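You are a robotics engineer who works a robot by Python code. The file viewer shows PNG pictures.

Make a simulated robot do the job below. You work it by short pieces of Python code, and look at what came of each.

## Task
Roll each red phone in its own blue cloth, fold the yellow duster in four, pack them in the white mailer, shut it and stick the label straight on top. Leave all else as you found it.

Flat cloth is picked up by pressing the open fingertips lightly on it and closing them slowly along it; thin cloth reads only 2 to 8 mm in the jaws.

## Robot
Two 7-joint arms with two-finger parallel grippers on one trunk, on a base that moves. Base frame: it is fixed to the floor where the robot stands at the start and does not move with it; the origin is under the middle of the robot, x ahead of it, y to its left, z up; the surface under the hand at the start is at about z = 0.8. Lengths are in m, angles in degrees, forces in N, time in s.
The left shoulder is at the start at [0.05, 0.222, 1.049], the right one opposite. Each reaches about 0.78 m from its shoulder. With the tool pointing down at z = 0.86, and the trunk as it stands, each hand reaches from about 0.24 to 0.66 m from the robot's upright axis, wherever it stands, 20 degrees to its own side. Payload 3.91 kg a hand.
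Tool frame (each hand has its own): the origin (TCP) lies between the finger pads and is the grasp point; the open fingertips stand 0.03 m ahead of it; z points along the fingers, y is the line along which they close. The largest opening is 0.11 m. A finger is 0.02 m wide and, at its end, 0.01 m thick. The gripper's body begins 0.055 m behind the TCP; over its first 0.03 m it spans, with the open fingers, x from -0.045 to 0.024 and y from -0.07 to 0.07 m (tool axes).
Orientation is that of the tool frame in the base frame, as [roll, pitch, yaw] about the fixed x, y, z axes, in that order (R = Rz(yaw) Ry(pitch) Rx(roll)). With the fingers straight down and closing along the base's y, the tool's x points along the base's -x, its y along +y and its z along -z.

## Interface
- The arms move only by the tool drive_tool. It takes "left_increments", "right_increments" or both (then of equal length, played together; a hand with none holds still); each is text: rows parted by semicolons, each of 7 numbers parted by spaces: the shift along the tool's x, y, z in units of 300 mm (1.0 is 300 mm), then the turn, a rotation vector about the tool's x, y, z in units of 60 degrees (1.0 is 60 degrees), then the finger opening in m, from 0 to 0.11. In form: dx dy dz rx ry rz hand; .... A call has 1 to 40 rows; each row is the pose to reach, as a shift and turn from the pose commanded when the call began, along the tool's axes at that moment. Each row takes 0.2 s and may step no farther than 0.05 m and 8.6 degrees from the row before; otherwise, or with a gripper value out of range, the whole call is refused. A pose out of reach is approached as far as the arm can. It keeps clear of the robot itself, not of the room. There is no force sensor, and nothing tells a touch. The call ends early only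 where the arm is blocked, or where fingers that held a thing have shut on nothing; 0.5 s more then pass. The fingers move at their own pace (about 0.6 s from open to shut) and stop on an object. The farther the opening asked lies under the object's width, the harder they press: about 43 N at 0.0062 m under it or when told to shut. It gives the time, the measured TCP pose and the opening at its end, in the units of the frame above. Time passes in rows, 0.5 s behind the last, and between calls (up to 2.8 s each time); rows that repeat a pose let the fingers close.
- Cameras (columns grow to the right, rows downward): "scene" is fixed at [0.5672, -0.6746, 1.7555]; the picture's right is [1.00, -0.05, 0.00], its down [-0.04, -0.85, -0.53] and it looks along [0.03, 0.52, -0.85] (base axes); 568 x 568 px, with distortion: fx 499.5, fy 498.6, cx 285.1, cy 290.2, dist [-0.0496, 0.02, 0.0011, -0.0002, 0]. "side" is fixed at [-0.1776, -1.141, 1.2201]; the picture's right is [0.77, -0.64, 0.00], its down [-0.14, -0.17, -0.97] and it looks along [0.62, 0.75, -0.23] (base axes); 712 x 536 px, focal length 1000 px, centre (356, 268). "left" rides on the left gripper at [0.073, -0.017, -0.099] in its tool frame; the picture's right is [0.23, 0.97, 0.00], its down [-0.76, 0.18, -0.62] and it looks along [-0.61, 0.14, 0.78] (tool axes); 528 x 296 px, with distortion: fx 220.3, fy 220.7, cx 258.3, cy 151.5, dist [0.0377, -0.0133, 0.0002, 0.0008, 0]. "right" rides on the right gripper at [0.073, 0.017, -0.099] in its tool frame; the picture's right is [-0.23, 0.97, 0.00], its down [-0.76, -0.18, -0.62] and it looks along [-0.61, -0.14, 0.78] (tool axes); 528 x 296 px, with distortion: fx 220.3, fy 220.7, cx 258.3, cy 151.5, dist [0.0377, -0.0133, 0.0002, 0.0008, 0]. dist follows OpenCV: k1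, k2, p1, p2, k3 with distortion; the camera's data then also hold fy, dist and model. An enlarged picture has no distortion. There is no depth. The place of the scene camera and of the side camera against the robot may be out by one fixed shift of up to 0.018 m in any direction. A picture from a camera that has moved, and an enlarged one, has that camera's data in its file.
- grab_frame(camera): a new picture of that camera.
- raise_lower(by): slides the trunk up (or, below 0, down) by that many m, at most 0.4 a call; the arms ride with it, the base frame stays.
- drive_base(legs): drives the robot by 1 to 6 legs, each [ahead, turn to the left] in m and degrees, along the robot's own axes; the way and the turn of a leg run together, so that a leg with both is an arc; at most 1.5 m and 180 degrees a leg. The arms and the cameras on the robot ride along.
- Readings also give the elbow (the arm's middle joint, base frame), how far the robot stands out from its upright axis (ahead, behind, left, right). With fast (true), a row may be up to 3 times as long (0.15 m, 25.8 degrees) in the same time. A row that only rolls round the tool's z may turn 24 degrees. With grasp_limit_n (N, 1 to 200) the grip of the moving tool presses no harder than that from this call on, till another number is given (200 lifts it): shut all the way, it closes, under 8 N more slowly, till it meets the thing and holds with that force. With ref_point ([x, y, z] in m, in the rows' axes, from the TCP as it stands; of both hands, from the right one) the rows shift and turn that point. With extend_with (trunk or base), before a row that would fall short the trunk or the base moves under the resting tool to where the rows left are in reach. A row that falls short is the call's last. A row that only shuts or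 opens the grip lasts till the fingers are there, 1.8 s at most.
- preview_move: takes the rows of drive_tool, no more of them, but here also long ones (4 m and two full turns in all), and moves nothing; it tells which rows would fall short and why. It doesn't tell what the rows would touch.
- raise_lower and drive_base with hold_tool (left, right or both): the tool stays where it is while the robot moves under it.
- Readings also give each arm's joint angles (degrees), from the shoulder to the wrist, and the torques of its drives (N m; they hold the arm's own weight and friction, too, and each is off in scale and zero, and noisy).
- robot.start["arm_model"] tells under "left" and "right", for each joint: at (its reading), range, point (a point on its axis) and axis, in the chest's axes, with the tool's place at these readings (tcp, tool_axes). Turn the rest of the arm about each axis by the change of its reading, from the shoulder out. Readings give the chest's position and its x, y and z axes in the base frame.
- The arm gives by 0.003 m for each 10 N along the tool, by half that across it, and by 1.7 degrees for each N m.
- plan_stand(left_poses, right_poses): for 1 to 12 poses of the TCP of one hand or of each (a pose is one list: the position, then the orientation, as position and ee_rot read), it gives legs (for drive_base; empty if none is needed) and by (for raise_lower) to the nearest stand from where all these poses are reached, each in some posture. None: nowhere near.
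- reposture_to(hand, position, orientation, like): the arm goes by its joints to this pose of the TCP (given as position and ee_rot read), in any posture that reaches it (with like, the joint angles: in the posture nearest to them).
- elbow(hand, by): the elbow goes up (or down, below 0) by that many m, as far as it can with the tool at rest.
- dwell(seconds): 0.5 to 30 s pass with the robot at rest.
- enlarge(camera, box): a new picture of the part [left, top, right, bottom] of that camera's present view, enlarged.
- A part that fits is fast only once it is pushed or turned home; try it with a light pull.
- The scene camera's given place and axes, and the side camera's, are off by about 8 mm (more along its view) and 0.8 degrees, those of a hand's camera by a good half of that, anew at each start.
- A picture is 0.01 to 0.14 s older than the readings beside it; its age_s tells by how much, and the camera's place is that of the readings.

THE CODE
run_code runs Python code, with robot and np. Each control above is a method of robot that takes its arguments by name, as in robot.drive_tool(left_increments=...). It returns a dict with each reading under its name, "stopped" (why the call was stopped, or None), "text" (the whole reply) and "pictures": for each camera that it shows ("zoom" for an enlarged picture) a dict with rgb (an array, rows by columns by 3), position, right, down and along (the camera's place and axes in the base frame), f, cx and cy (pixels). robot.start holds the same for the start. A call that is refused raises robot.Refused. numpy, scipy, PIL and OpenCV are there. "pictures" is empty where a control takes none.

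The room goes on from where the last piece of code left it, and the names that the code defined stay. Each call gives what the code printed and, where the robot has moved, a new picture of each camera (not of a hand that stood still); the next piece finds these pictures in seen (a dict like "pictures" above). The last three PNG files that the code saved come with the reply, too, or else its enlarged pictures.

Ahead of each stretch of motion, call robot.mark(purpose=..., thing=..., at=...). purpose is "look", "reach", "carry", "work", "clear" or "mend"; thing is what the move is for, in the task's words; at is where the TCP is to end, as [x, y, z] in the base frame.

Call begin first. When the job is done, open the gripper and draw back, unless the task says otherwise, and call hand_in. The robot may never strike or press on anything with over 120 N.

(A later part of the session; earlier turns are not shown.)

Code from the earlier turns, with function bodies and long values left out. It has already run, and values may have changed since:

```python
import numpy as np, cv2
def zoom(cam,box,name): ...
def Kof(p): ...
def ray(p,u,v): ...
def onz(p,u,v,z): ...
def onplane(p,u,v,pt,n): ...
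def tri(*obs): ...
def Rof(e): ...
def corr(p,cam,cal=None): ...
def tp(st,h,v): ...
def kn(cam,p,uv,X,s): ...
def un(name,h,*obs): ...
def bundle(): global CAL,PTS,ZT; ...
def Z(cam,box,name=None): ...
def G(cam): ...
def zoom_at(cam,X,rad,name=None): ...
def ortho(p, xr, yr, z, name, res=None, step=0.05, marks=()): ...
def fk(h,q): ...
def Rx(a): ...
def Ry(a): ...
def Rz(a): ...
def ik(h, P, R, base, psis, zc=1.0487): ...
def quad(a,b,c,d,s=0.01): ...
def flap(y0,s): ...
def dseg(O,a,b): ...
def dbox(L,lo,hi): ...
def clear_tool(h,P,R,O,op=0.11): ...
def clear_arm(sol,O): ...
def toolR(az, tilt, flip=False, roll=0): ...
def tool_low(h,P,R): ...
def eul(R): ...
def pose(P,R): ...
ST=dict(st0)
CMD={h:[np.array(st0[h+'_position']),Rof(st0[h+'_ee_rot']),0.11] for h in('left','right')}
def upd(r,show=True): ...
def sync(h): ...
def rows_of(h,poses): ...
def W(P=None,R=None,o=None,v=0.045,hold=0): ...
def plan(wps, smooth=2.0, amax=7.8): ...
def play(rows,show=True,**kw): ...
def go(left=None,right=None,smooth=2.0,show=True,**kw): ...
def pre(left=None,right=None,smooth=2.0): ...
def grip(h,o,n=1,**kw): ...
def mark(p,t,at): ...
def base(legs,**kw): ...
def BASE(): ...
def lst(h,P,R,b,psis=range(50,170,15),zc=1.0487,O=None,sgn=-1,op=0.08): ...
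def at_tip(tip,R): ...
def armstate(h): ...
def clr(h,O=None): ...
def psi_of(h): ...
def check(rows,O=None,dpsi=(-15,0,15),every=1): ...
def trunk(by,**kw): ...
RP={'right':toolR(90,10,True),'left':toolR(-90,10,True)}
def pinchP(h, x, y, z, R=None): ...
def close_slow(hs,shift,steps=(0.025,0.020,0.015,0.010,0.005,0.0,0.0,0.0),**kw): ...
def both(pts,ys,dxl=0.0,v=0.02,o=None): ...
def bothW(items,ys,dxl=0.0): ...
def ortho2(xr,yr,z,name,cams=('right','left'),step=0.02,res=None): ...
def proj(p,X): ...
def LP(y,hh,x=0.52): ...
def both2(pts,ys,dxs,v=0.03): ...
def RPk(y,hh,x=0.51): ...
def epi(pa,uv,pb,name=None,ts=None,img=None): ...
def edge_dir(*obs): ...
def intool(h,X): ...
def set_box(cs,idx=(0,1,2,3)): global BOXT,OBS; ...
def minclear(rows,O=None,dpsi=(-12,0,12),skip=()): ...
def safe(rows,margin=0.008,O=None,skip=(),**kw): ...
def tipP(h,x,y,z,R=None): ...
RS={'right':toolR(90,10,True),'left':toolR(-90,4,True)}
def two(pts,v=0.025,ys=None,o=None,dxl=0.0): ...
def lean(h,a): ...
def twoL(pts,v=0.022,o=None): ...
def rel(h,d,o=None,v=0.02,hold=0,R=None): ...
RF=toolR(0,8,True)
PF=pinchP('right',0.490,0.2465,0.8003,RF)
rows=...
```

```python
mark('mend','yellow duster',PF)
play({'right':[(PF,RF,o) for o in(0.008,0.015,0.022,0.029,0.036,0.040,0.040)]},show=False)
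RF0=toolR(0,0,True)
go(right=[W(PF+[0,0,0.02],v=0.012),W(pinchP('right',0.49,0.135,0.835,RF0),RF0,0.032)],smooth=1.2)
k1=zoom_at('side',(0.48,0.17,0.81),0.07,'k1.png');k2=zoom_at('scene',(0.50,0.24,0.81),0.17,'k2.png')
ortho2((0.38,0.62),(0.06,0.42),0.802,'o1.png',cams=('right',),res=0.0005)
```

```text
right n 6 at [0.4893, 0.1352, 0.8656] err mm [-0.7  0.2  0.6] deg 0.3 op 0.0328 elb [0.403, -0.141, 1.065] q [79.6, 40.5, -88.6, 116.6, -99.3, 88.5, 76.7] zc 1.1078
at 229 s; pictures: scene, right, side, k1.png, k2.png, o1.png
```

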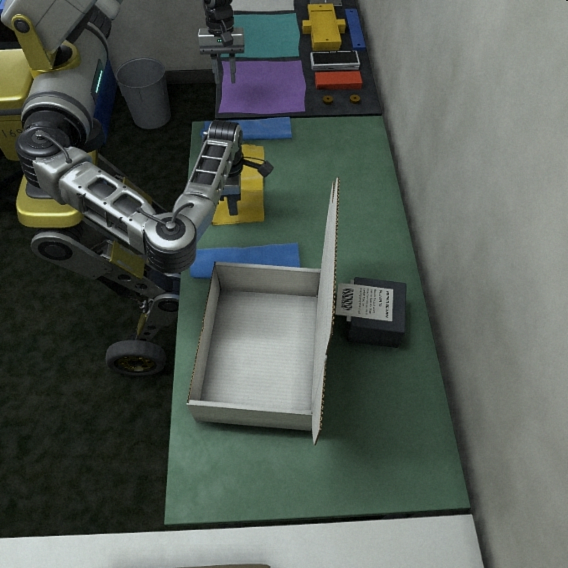

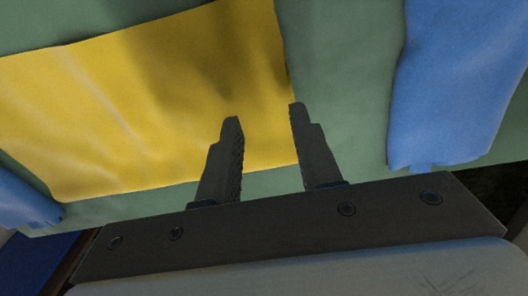

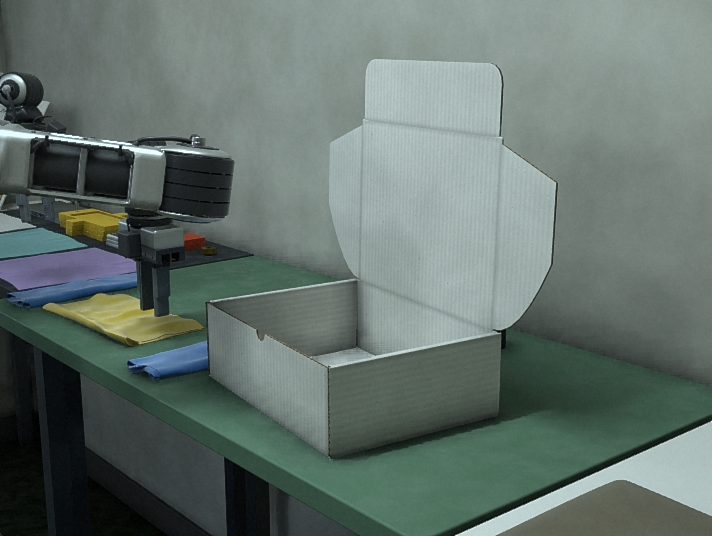

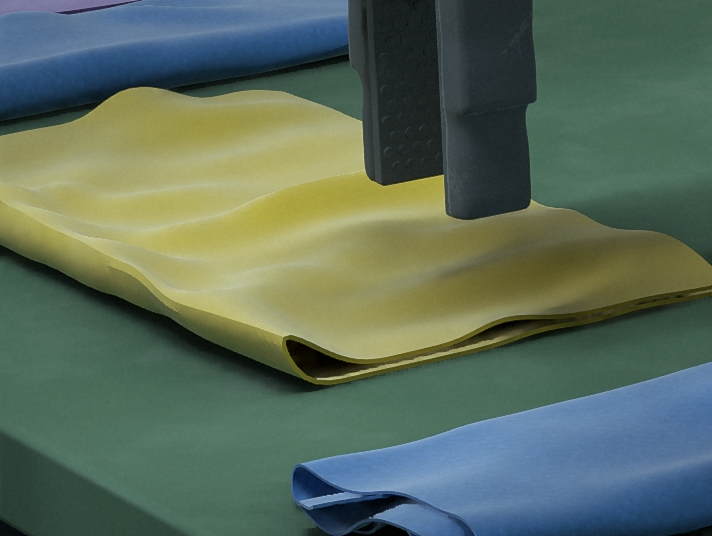

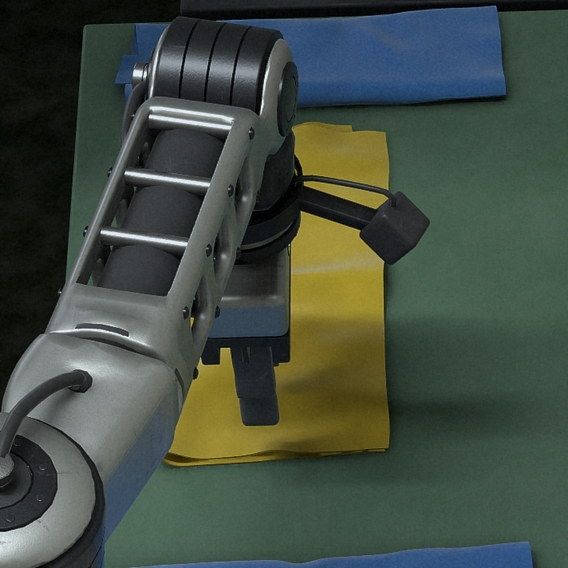

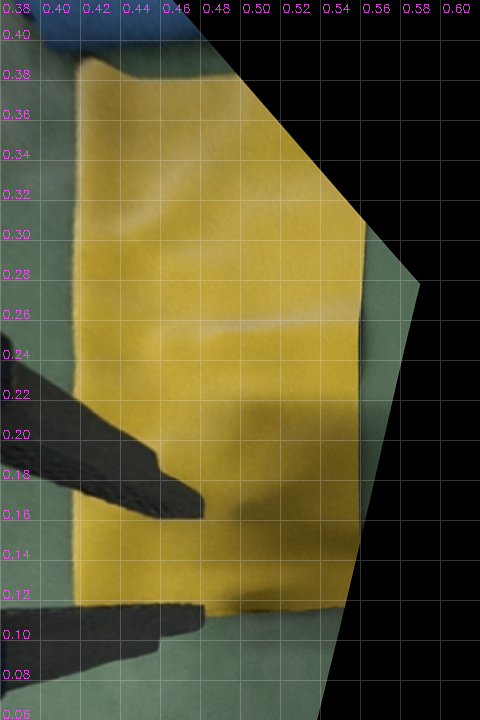

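```python
RE=Rx(3)@RF0;PE=at_tip((0.490,0.1245,0.7995),RE)
mark('reach','yellow duster',PE)
go(right=[W(PE+[0,0,0.008],RE,0.032,v=0.014),W(PE,v=0.004)],smooth=1.0,grasp_limit_n=30)
k1=zoom_at('side',(0.49,0.125,0.81),0.045,'k1.png')
close_slow(['right'],(0,0.013,0),steps=(0.028,0.024,0.020,0.016,0.012,0.006,0.0,0.0,0.0))
k2=zoom_at('side',(0.49,0.13,0.81),0.055,'k2.png');k3=zoom_at('scene',(0.49,0.14,0.81),0.09,'k3.png')
```

```text
right n 6 at [0.4893, 0.1232, 0.8313] err mm [-0.7  0.3  1.8] deg 0.2 op 0.0328 elb [0.388, -0.156, 1.049] q [75.0, 44.1, -90.0, 116.2, -103.4, 82.5, 73.3] zc 1.1079
right n 9 at [0.4901, 0.1354, 0.8318] err mm [ 0.1 -0.5  2.3] deg 0.2 op 0.0028 elb [0.3961, -0.146, 1.047] q [75.0, 41.6, -89.9, 115.3, -103.5, 83.1, 74.8] zc 1.1078
at 232 s; pictures: scene, right, side, k1.png, k2.png, k3.png
```

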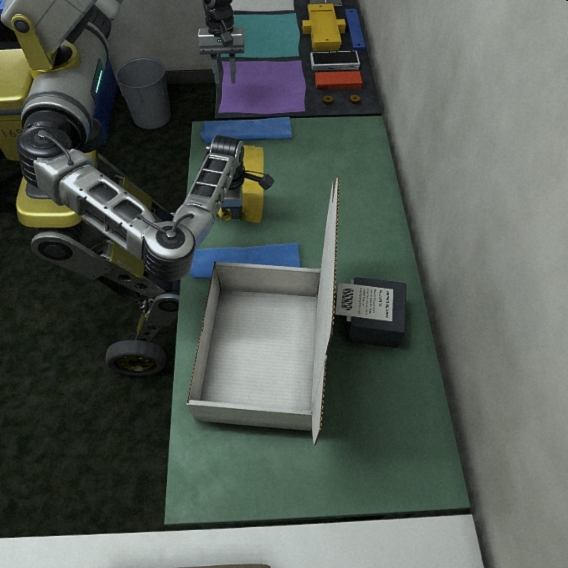

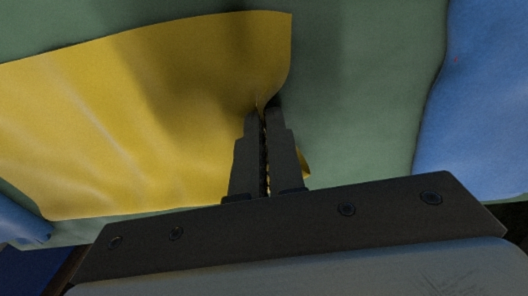

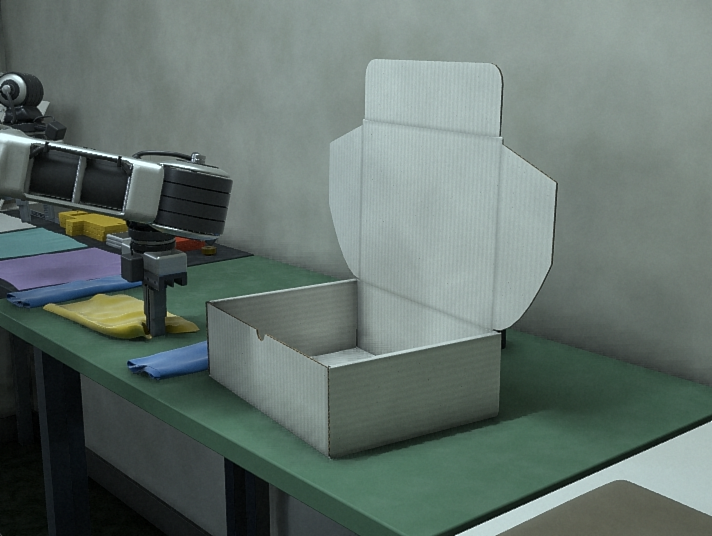

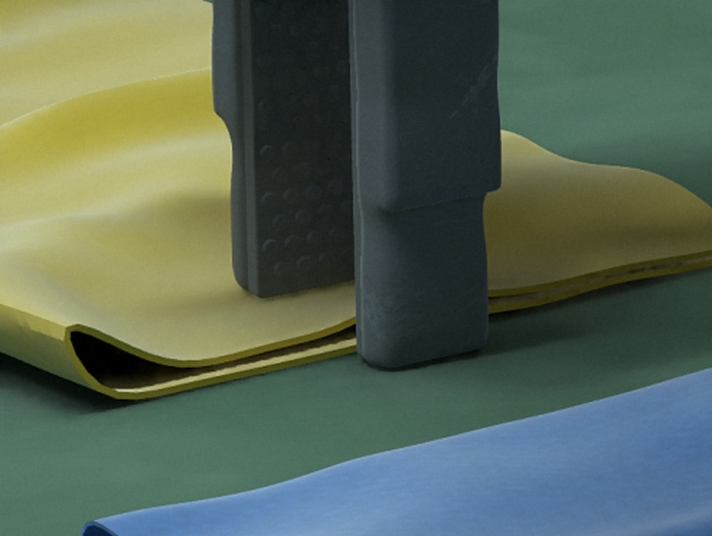

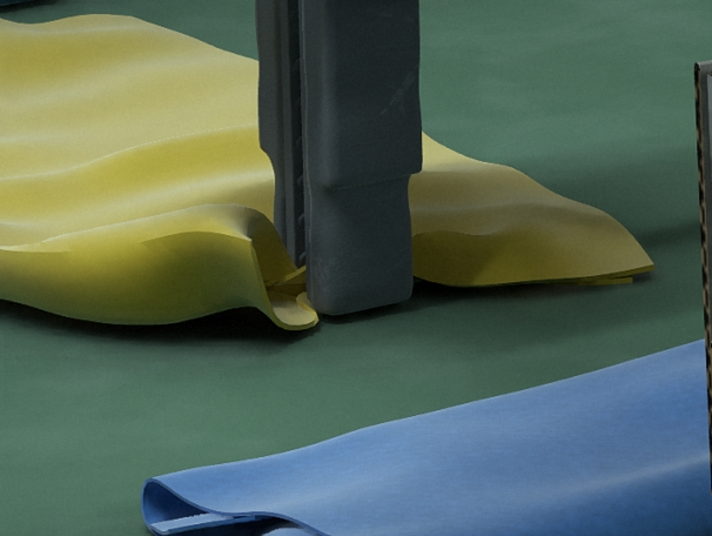

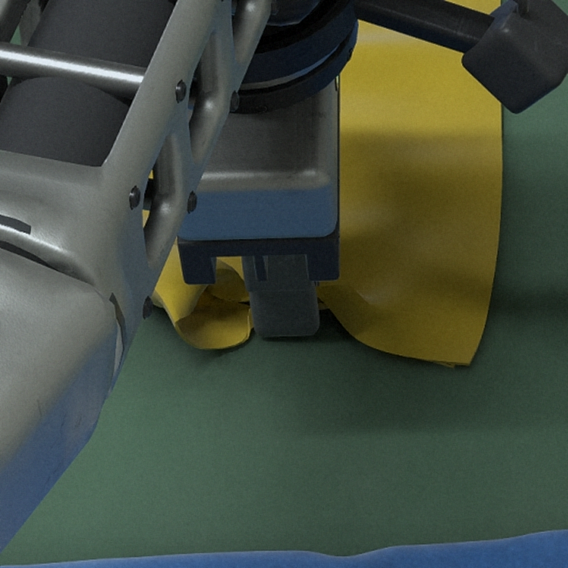

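```python
mark('work','yellow duster',at_tip((0.49,0.36,0.815),RF0))
go(right=[W(at_tip((0.490,0.141,0.825),RF0),RF0,v=0.012),W(at_tip((0.490,0.165,0.865),RF0),v=0.02)],smooth=1.2)
k2=zoom_at('side',(0.49,0.18,0.83),0.07,'k2.png');k3=zoom_at('scene',(0.49,0.22,0.81),0.15,'k3.png')
```

```text
right n 6 at [0.4897, 0.1652, 0.8957] err mm [-0.3  0.2  0.7] deg 0.2 op 0.0028 elb [0.423, -0.115, 1.078] q [82.7, 34.5, -86.5, 114.7, -95.6, 92.0, 80.7] zc 1.1094
at 234 s; pictures: scene, right, side, k2.png, k3.png
```

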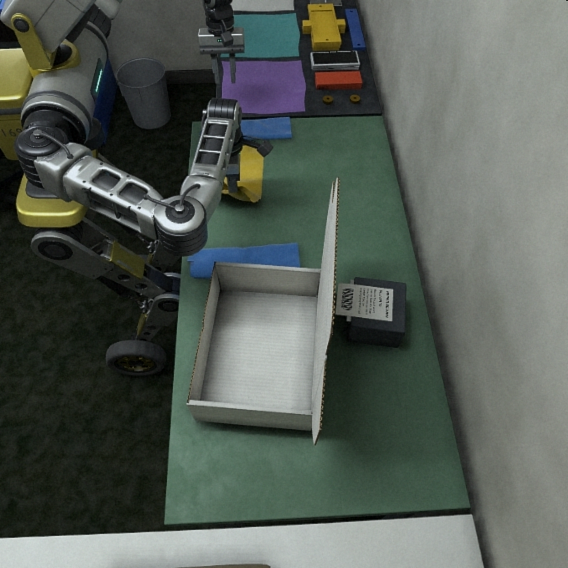

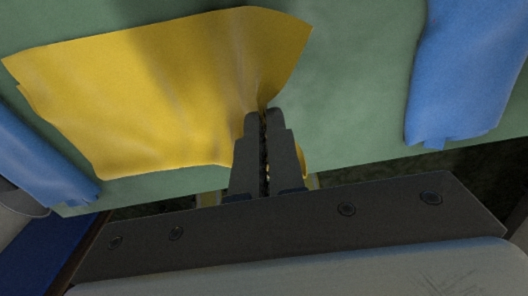

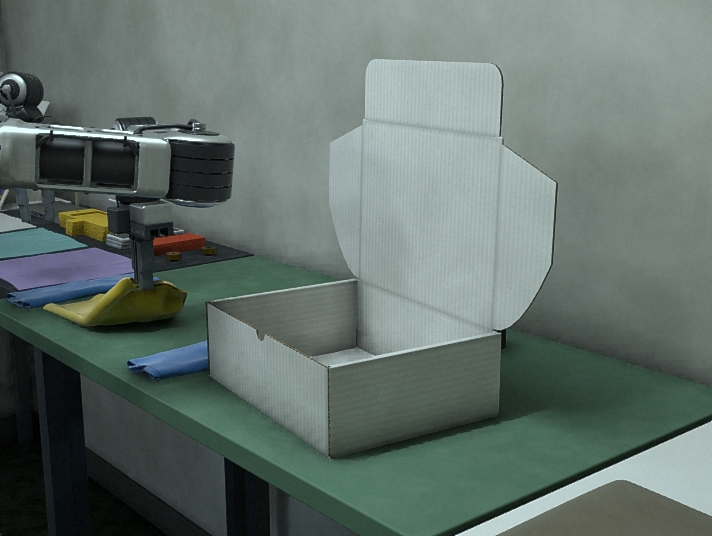

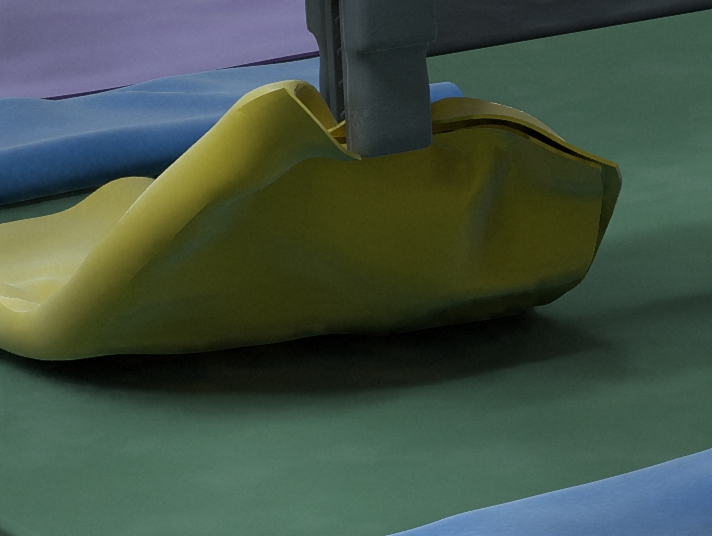

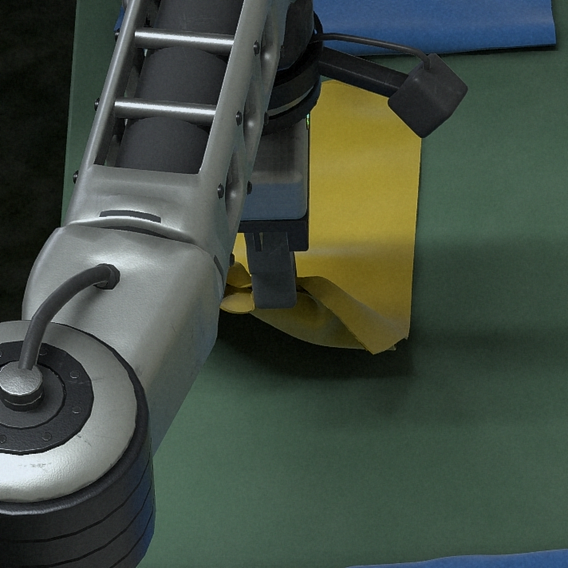

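```python
def RL_(a): return Rx(-a)@RF0
pts=[(0.205,0.900,4),(0.25,0.912,9),(0.30,0.895,14),(0.343,0.855,19),(0.364,0.823,22)]
Lp=pinchP('left',0.44,0.68,0.95)
rows=pre(right=[W(at_tip((0.490,y,z),RL_(a)),RL_(a),v=0.022) for y,z,a in pts],left=[W(CMD['left'][0]+(Lp-CMD['left'][0])*t) for t in(0.4,0.8,1,1,1)],smooth=1.5)
safe(rows)
k2=zoom_at('side',(0.49,0.32,0.82),0.07,'k2.png');k3=zoom_at('scene',(0.49,0.32,0.81),0.12,'k3.png')
```

```text
rows 14 every row is in reach
min clearance (0.072, 'right', 0, 'up')
left n 14 at [0.44, 0.6855, 0.9819] err mm [-0.   0.3  0.6] deg 0.1 op 0.0306 elb [0.166, 0.7769, 1.1] q [131.5, 93.4, -117.8, 109.3, -77.8, 100.8, -71.6] zc 1.1075
right n 14 at [0.4898, 0.3756, 0.851] err mm [-0.2  0.4  0.2] deg 0.3 op 0.0028 elb [0.432, 0.17, 1.089] q [87.2, -22.8, -104.4, 59.1, -88.3, 98.8, 82.4] zc 1.1075
at 237 s; pictures: scene, right, left, side, k2.png, k3.png
```

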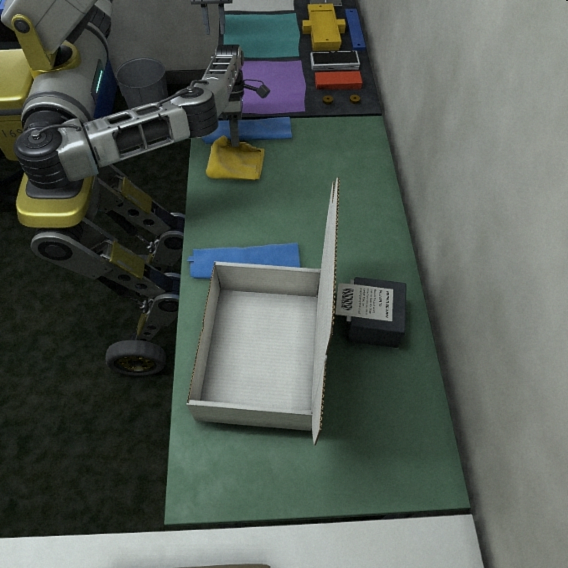

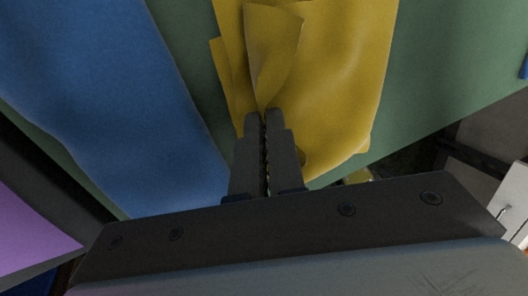

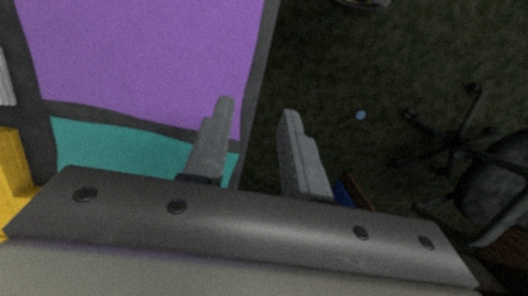

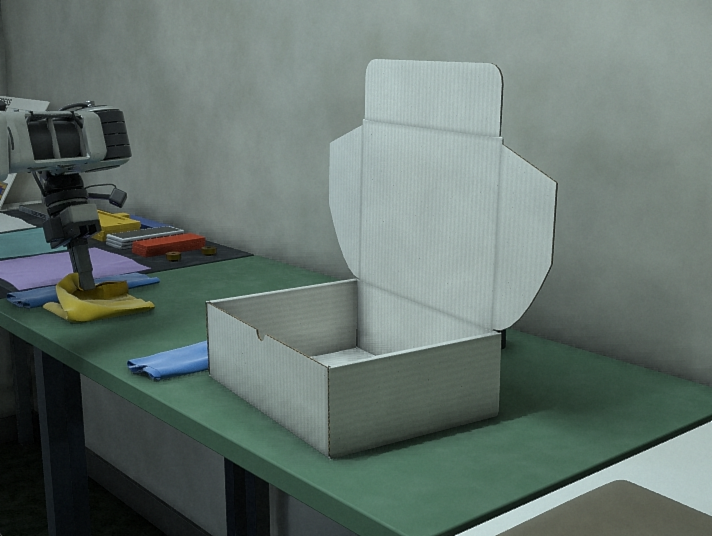

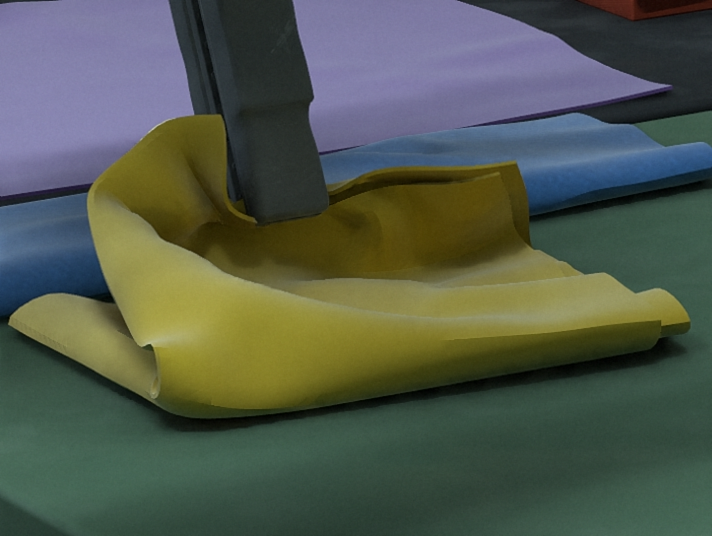

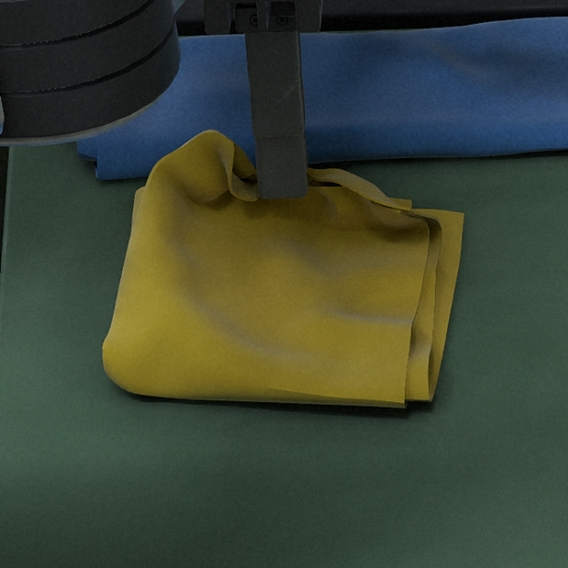

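```python
w=[W(at_tip((0.490,0.368,0.815),RL_(20)),RL_(20),v=0.008),W(at_tip((0.490,0.372,0.815),RL_(19)),RL_(19),0.024,hold=3),W(at_tip((0.490,0.395,0.822),RL_(12)),RL_(12),v=0.01),W(at_tip((0.490,0.415,0.835),RL_(5)),RL_(5),v=0.012),W(at_tip((0.49,0.38,0.89),RL_(0)),RL_(0),v=0.03)]
rows=pre(right=w,smooth=1.0)
mark('clear','yellow duster',w[-1]['P'])
safe(rows,grasp_limit_n=200)
k2=zoom_at('side',(0.49,0.32,0.82),0.07,'k2.png');k3=zoom_at('scene',(0.49,0.32,0.81),0.12,'k3.png')
ortho2((0.38,0.62),(0.2,0.44),0.806,'o1.png',cams=('right',),res=0.0004)
```

```text
rows 12 every row is in reach
min clearance (0.071, 'right', 2, 'table')
right n 12 at [0.4892, 0.3805, 0.9209] err mm [-0.8  0.5  0.9] deg 0.1 op 0.023 elb [0.459, 0.093, 1.12] q [92.6, -7.0, -92.2, 80.5, -87.1, 87.9, 87.9] zc 1.1075
at 240 s; pictures: scene, right, side, k2.png, k3.png, o1.png
```

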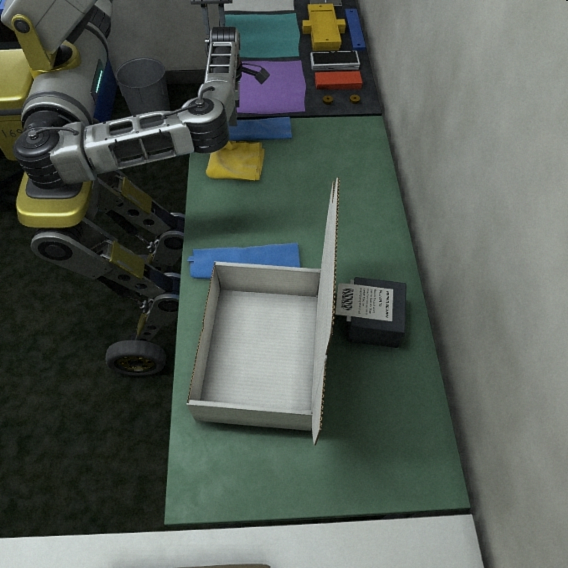

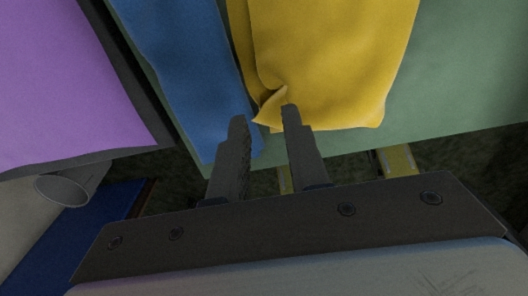

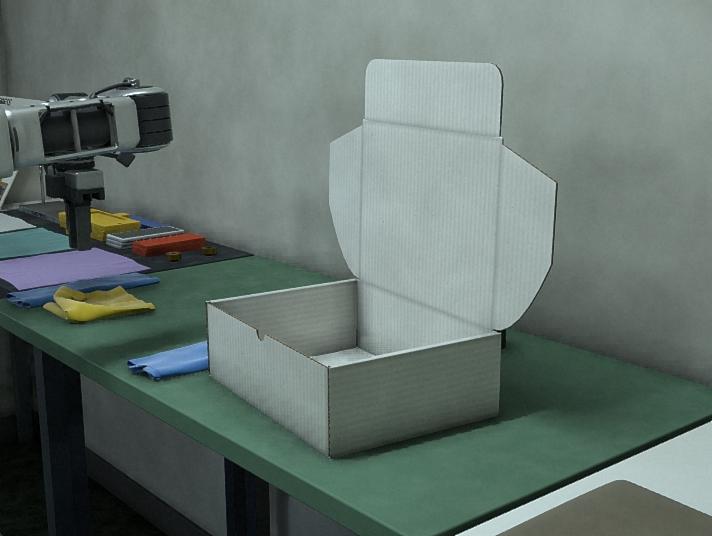

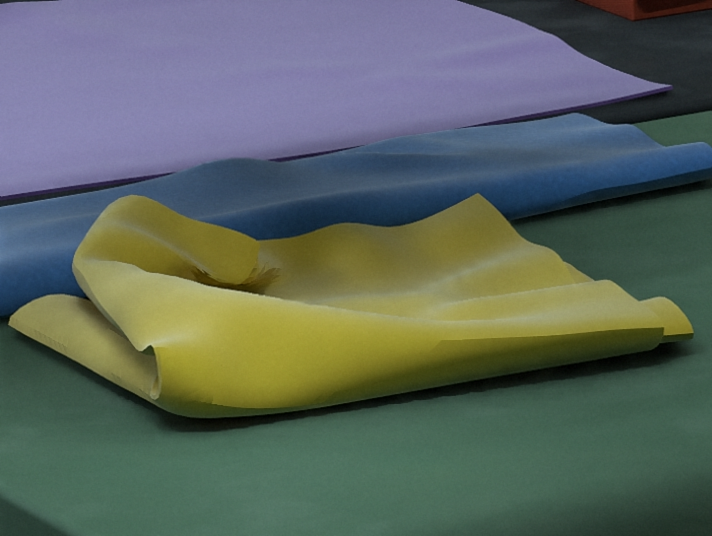

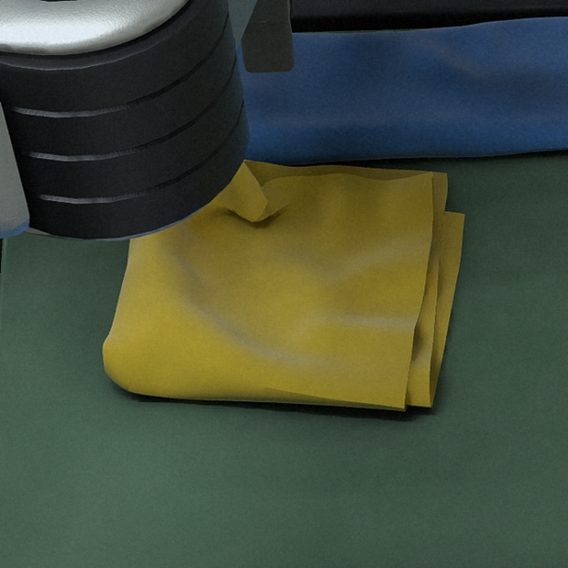

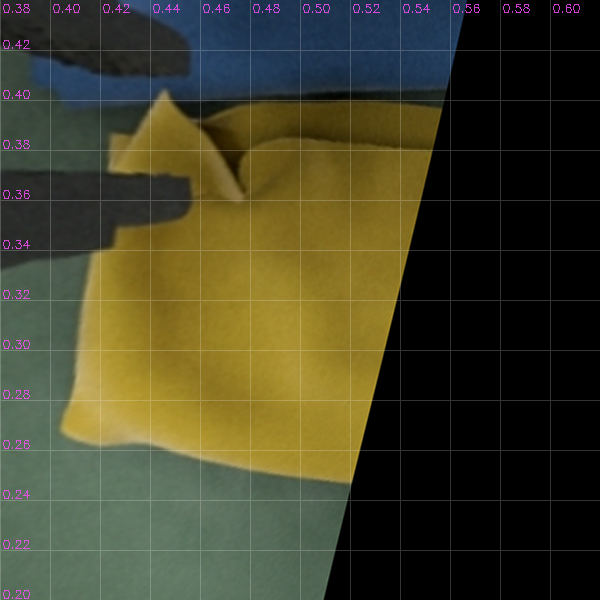

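```python
k4=Z('right',[220,55,340,145],'k4.png');k5=zoom_at('side',(0.46,0.365,0.82),0.04,'k5.png');k6=zoom_at('scene',(0.46,0.365,0.815),0.05,'k6.png')
pr=G('right')
print(tri((k2,250,283),(k3,256,222)),tri((k2,257,240),(k3,268,203)),tri((k2,257,240),(pr,287,85)),tri((k2,130,197),(k3,246,162)))
```

```text
(array([0.4758, 0.358 , 0.8119]), [0.0007, 0.0007]) (array([0.4808, 0.3605, 0.8216]), [0.0007, 0.0007]) (array([0.4815, 0.3601, 0.8216]), [0.0014, 0.0014]) (array([0.4655, 0.39  , 0.826 ]), [0.0084, 0.0084])
at 240 s; pictures: k4.png, k5.png, k6.png
```

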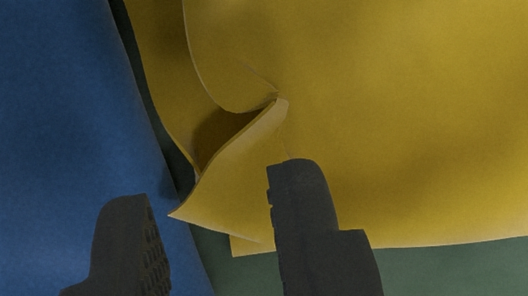

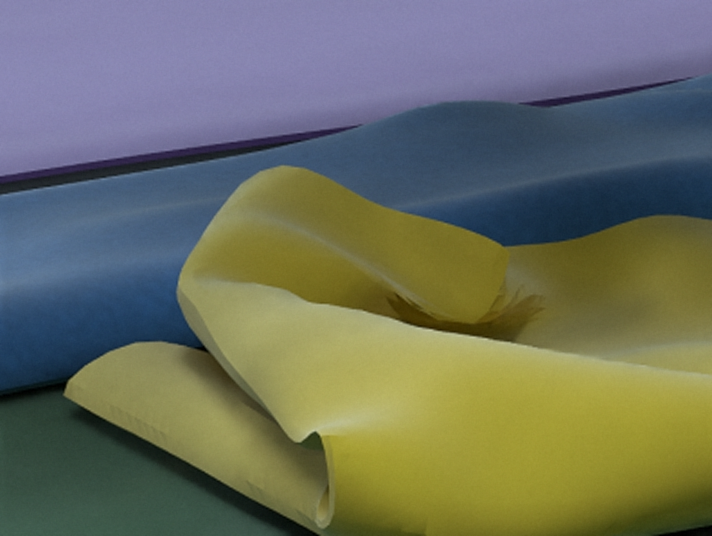

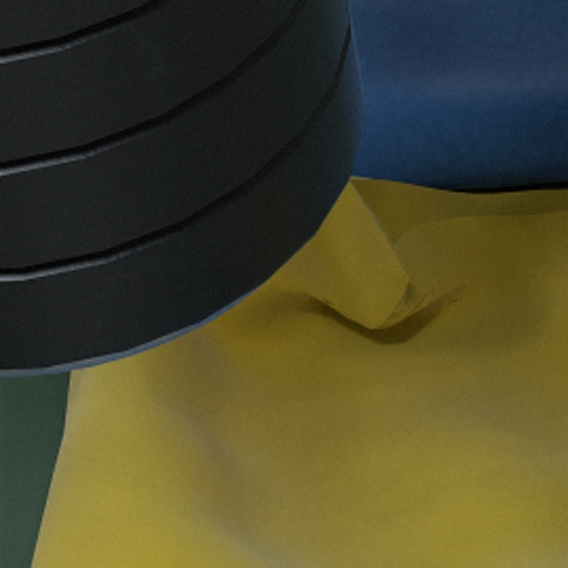

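```python
import inspect
from PIL import Image
s=G('scene'); d=G('side'); r=G('right')
Image.fromarray(s['rgb']).resize((1136,1136),Image.LANCZOS).save('s.png')
Image.fromarray(d['rgb']).resize((1424,1072),Image.LANCZOS).save('d.png')
Image.fromarray(r['rgb']).resize((1056,592),Image.LANCZOS).save('r.png')
print(CMD)
```

```text
{'left': [array([0.44  , 0.6852, 0.9813]), array([[-0.    , -1.    , -0.    ],
       [-0.9848,  0.    , -0.1736],
       [ 0.1736, -0.    , -0.9848]]), 0.030000000000000023], 'right': [array([0.49, 0.38, 0.92]), array([[ 1.,  0., -0.],
       [ 0., -1.,  0.],
       [-0., -0., -1.]]), 0.024000000000000007]}
at 240 s; pictures: s.png, d.png, r.png
```

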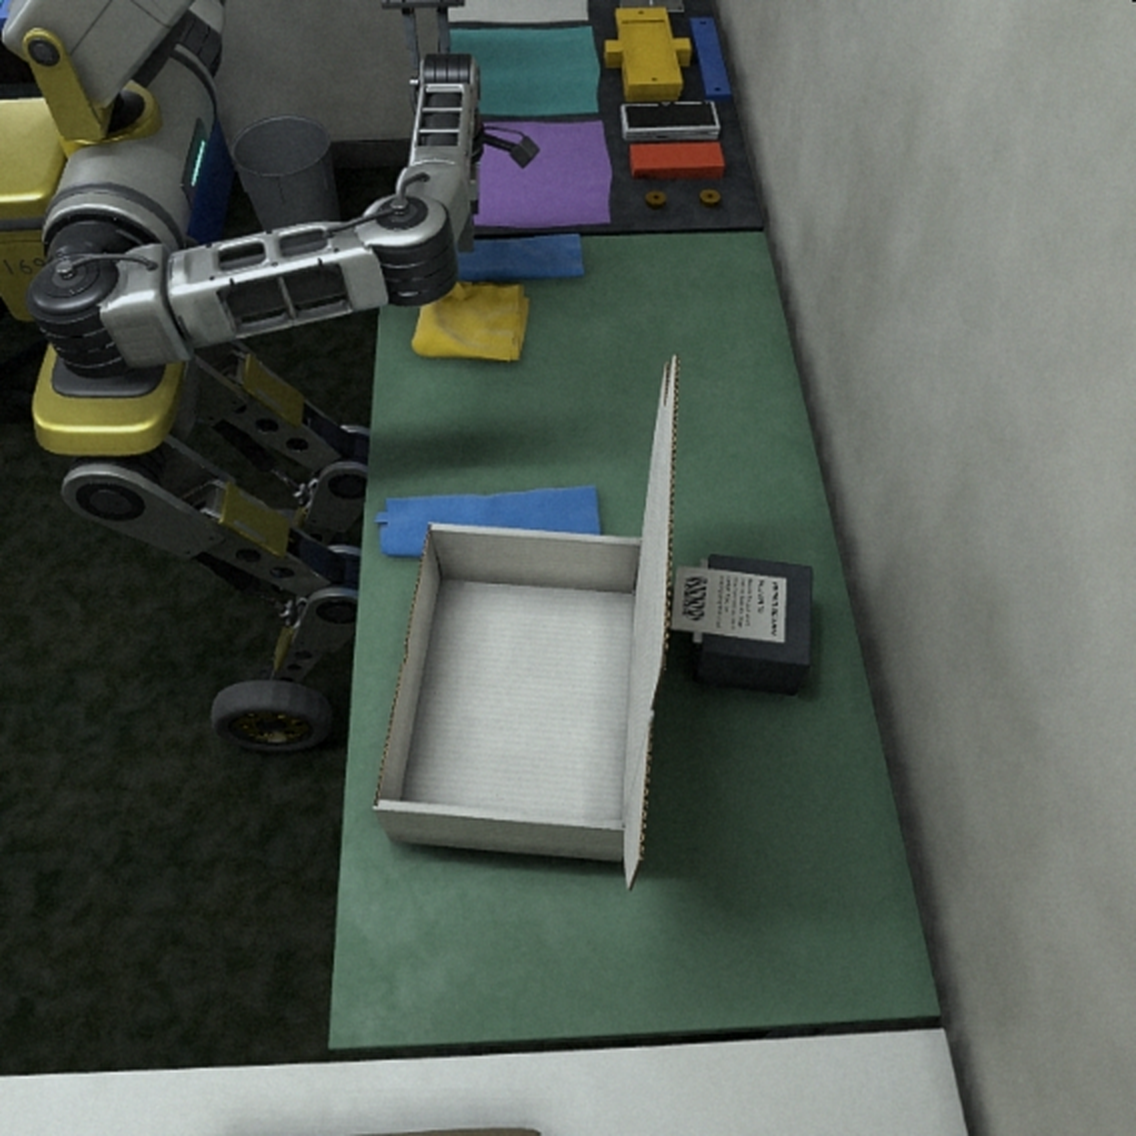

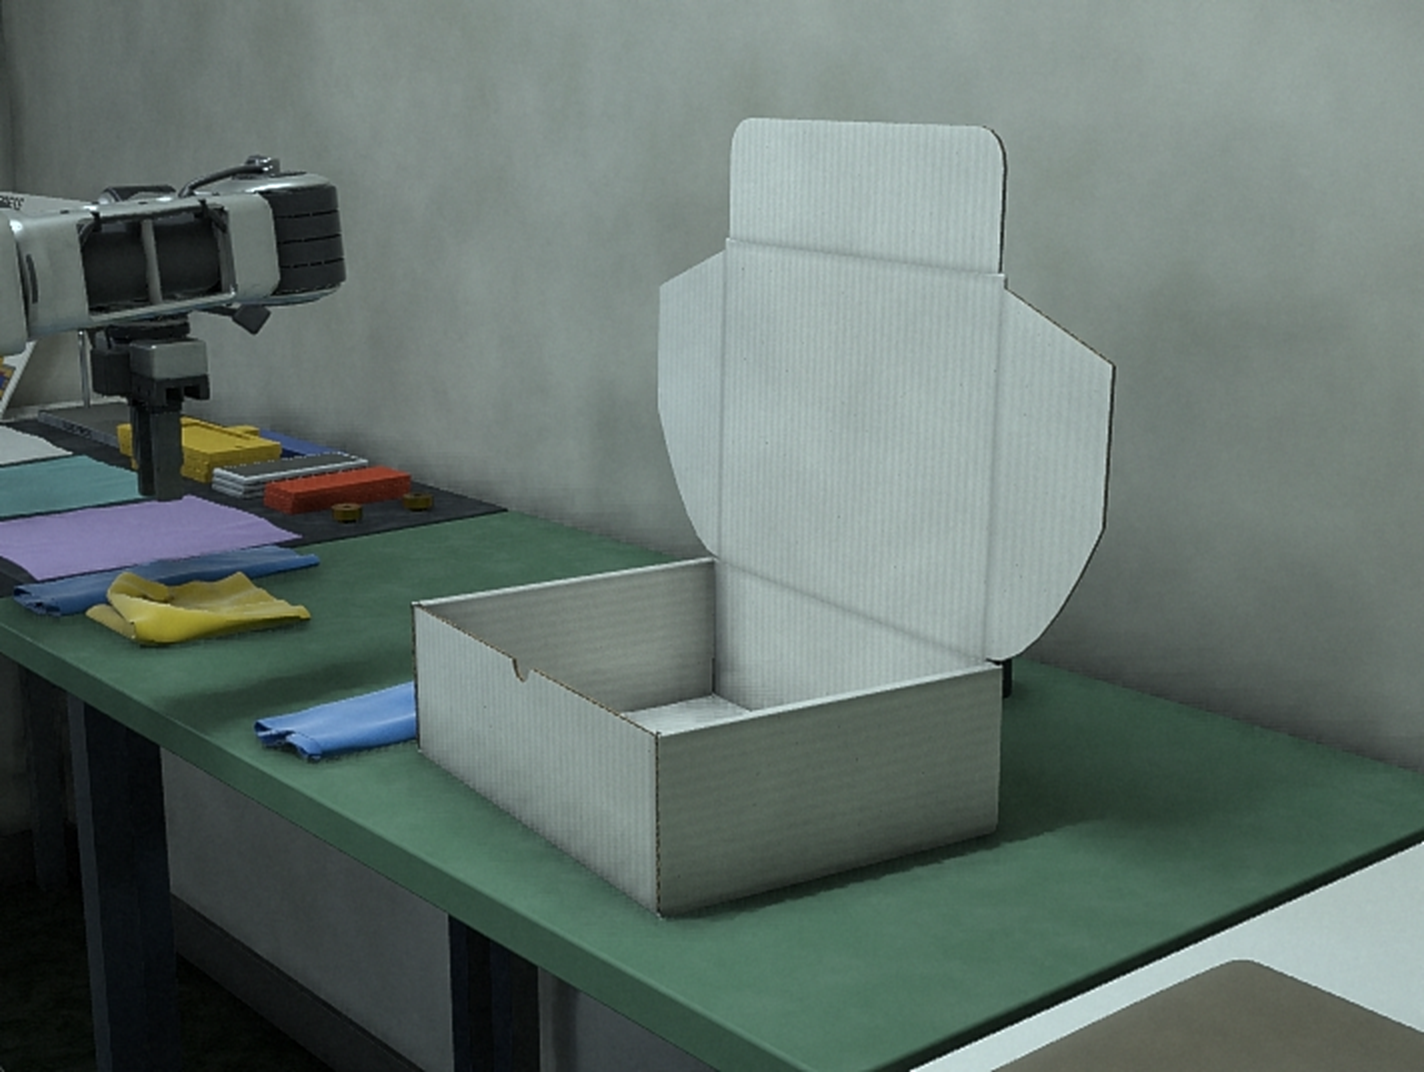

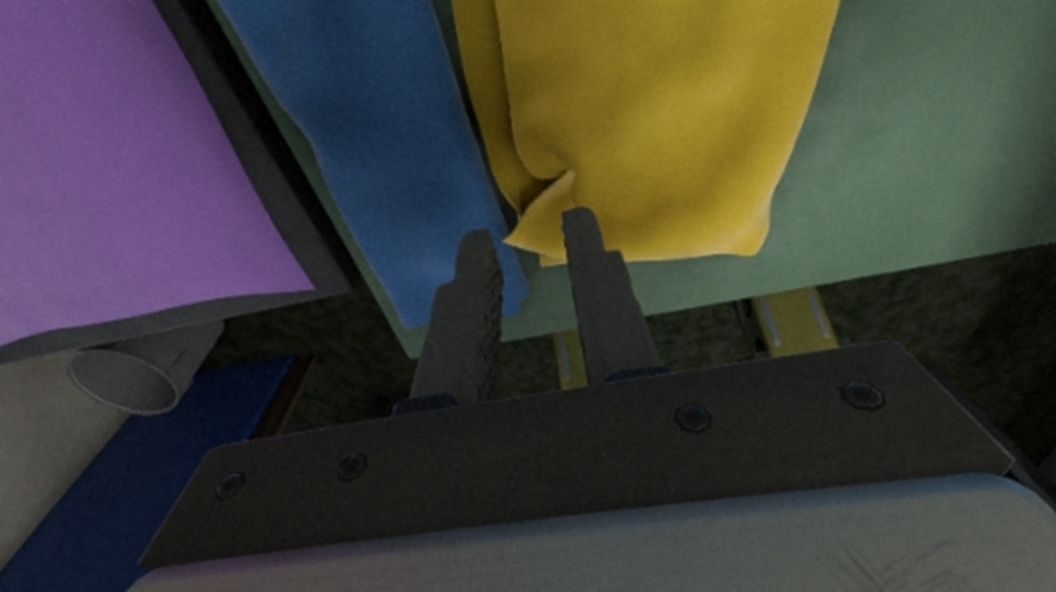

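```python
z1=zoom_at('side',[0.46,0.34,0.815],0.11,'z1.png')
z2=zoom_at('right',[0.45,0.36,0.815],0.075,'z2.png')
z3=zoom_at('left',[0.46,0.36,0.815],0.11,'z3.png')
print(z1['rgb'].shape,z2['rgb'].shape,z3['rgb'].shape)
```

```text
(536, 712, 3) (296, 528, 3) (296, 528, 3)
at 240 s; pictures: z1.png, z2.png, z3.png
```

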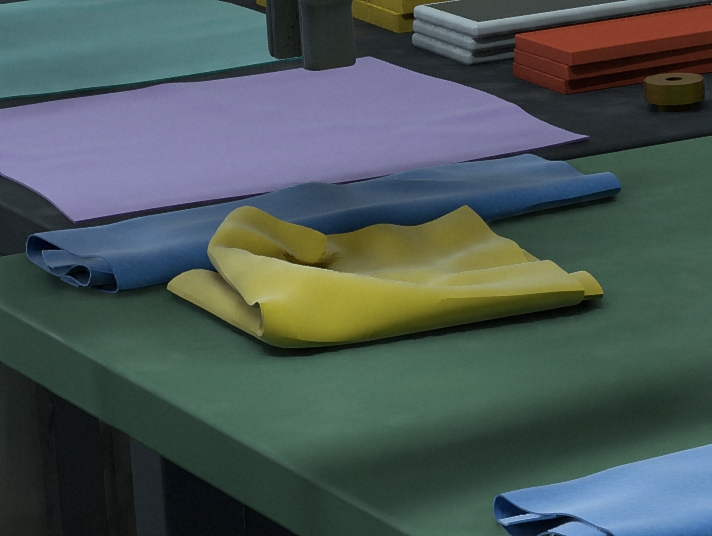

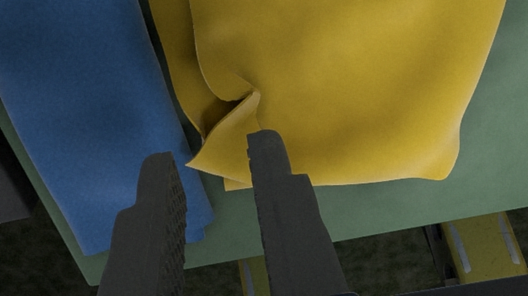

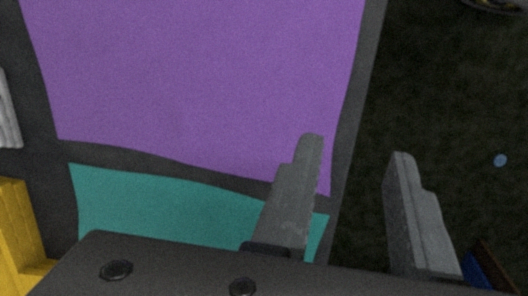

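```python
za=Z('right',[225,60,345,145],'z1.png')
zb=Z('side',[35,270,115,330],'z2.png')
zc_=Z('scene',[195,130,275,190],'z3.png')
Image.fromarray(za['rgb']).resize((1056,592),Image.LANCZOS).save('z1.png')
print(za['rgb'].shape,zb['rgb'].shape,zc_['rgb'].shape)
```

```text
(296, 528, 3) (536, 712, 3) (568, 568, 3)
at 240 s; pictures: z2.png, z3.png, z1.png
```

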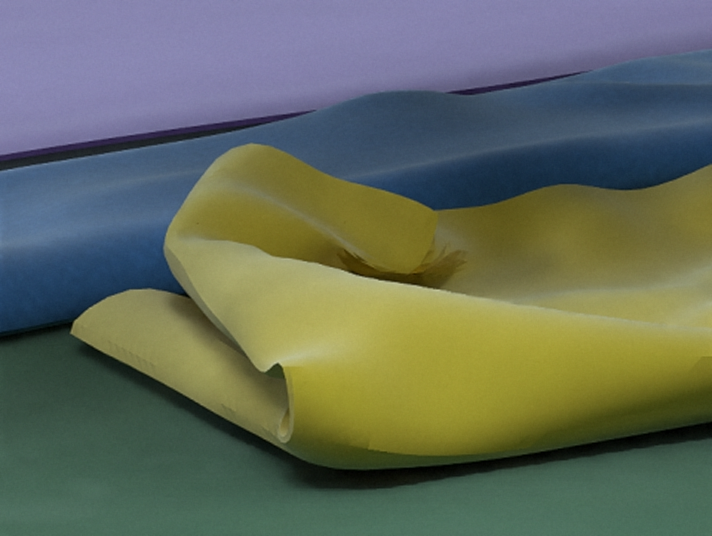

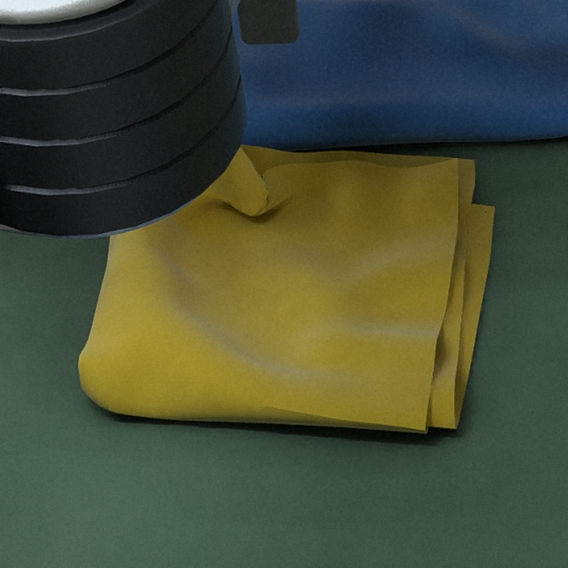

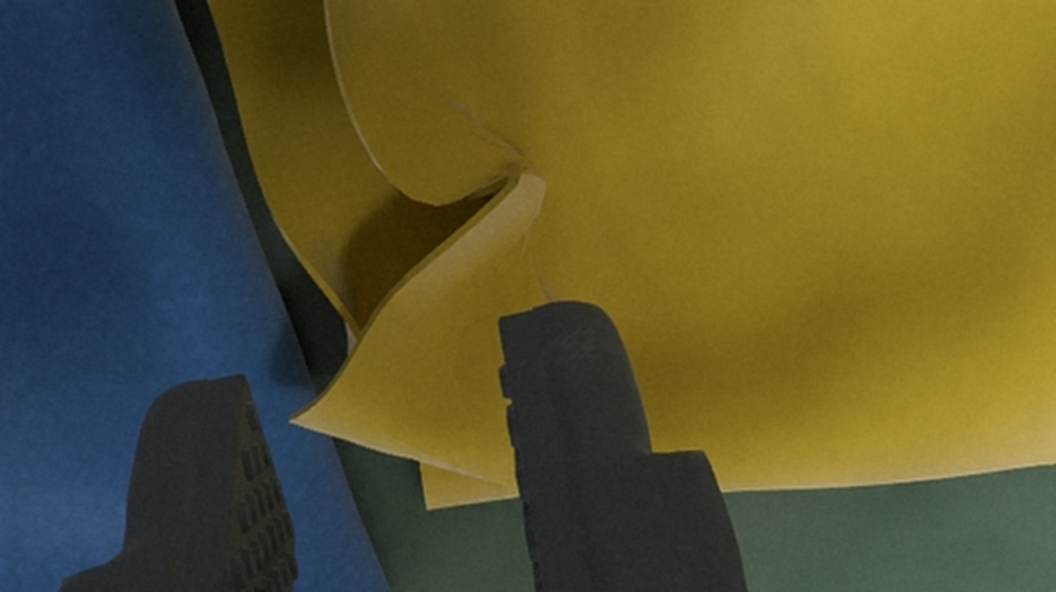

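```python
print('corner',tri((za,146.5,210),(zb,255,145)))
print('corner3',tri((za,146.5,210),(zb,255,145),(zc_,242,146)))
print('pleat',tri((za,267,88),(zb,435,212),(zc_,269,196)))
print('lower corner',onz(za,214,254,0.803), onz(zb,72,330,0.803), tri((za,214,254),(zb,72,330)))
print('near right',tri((zb,283,366),(zc_,80,358)))
for uv in [(175,180),(150,130),(110,30),(163,0),(180,75),(215,102)]:
    print(uv,onz(za,*uv,0.81))
for uv in [(458,160),(474,160),(494,206),(455,428),(427,430),(115,415),(80,358)]:
    print(uv,onz(zc_,*uv,0.808))
```

```text
corner (array([0.4612, 0.3986, 0.8308]), [0.0019, 0.0019])
corner3 (array([0.4639, 0.3955, 0.8262]), [0.0076, 0.0044, 0.0116])
pleat (array([0.4815, 0.3608, 0.8206]), [0.0008, 0.0012, 0.0006])
lower corner [0.422  0.3864 0.803 ] [0.4228 0.3905 0.803 ] (array([0.4218, 0.3866, 0.8037]), [0.0006, 0.0006])
near right (array([0.4141, 0.2757, 0.8227]), [0.0005, 0.0005])
(175, 180) [0.4558 0.392  0.81  ]
(150, 130) [0.4733 0.3955 0.81  ]
(110, 30) [0.5035 0.3989 0.81  ]
(163, 0) [0.5078 0.3832 0.81  ]
(180, 75) [0.4872 0.3833 0.81  ]
(215, 102) [0.4773 0.3754 0.81  ]
(458, 160) [0.553  0.3904 0.808 ]
(474, 160) [0.5592 0.3901 0.808 ]
(494, 206) [0.5663 0.3645 0.808 ]
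(455, 428) [0.5496 0.2497 0.808 ]
(427, 430) [0.5393 0.2491 0.808 ]
(115, 415) [0.4251 0.2616 0.808 ]
(80, 358) [0.4112 0.291  0.808 ]
at 240 s; pictures: none, as the robot has not moved
```

```python
zl=Z('scene',[325,265,415,355],'z1.png')
Image.fromarray(zl['rgb']).resize((1136,1136),Image.LANCZOS).save('z1.png')
am=robot.start['arm_model']
print({k:(v if k!='joints' else None) for k,v in am['right'].items()} if isinstance(am['right'],dict) else am['right'])
print(am['right'])
s0=robot.start['pictures']['scene'] if 'pictures' in robot.start else None
im=Image.fromarray(s0['rgb']).crop((325,265,415,355)).resize((900,900),Image.BICUBIC); im.save('z2.png')
print([k for k in ST.keys()])
```

```text
{'at': [120.35, 5.51, 91.02, 77.51, 59.71, 92.6, 96.5], 'range': [[-66.0, 170.0], [-23.0, 147.0], [-147.0, 147.0], [2.0, 144.0], [-164.0, 164.0], [-115.0, 115.0], [-172.0, 172.0]], 'point': [[0.05, -0.1578, 0.0], [0.05, -0.2222, 0.0], [0.1267, -0.2308, 0.0449], [0.3042, -0.2707, 0.1484], [0.3317, -0.3597, 0.1628], [0.354, -0.5541, 0.1719], [0.3541, -0.5541, 0.1169]], 'axis': [[0.0, -1.0, 0.0], [0.5052, 0.0, -0.863], [0.859, -0.0959, 0.5029], [0.5066, 0.0177, -0.862], [0.1137, -0.9924, 0.0465], [0.9935, 0.1139, 0.0012], [0.0013, -0.0009, -1.0]], 'slides': [False, False, False, False, False, False, False], 'tcp': [0.3542, -0.5543, -0.0181], 'tool_axes': [[-1.0, -0.0007, -0.0013], [-0.0007, 1.0, -0.0009], [0.0013, -0.0009, -1.0]]}
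{'at': [120.35, 5.51, 91.02, 77.51, 59.71, 92.6, 96.5], 'range': [[-66.0, 170.0], [-23.0, 147.0], [-147.0, 147.0], [2.0, 144.0], [-164.0, 164.0], [-115.0, 115.0], [-172.0, 172.0]], 'point': [[0.05, -0.1578, 0.0], [0.05, -0.2222, 0.0], [0.1267, -0.2308, 0.0449], [0.3042, -0.2707, 0.1484], [0.3317, -0.3597, 0.1628], [0.354, -0.5541, 0.1719], [0.3541, -0.5541, 0.1169]], 'axis': [[0.0, -1.0, 0.0], [0.5052, 0.0, -0.863], [0.859, -0.0959, 0.5029], [0.5066, 0.0177, -0.862], [0.1137, -0.9924, 0.0465], [0.9935, 0.1139, 0.0012], [0.0013, -0.0009, -1.0]], 'slides': [False, False, False, False, False, False, False], 'tcp': [0.3542, -0.5543, -0.0181], 'tool_axes': [[-1.0, -0.0007, -0.0013], [-0.0007, 1.0, -0.0009], [0.0013, -0.0009, -1.0]]}
['stopped', 'text', 'clock', 'left_position', 'left_ee_rot', 'left_opening', 'left_joint angles', 'left_joint torques', 'left_elbow', 'right_position', 'right_ee_rot', 'right_opening', 'right_joint angles', 'right_joint torques', 'right_elbow', 'trunk travel left (down, up)', 'robot x, y, heading', 'stands out', 'chest position', 'chest axes', 'pictures', 'arm_model', "right joints allow a turn about the tool's z of", "left joints allow a turn about the tool's z of", 'stopped in row 6 (right hand)']
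at 240 s; pictures: z1.png, z2.png
```

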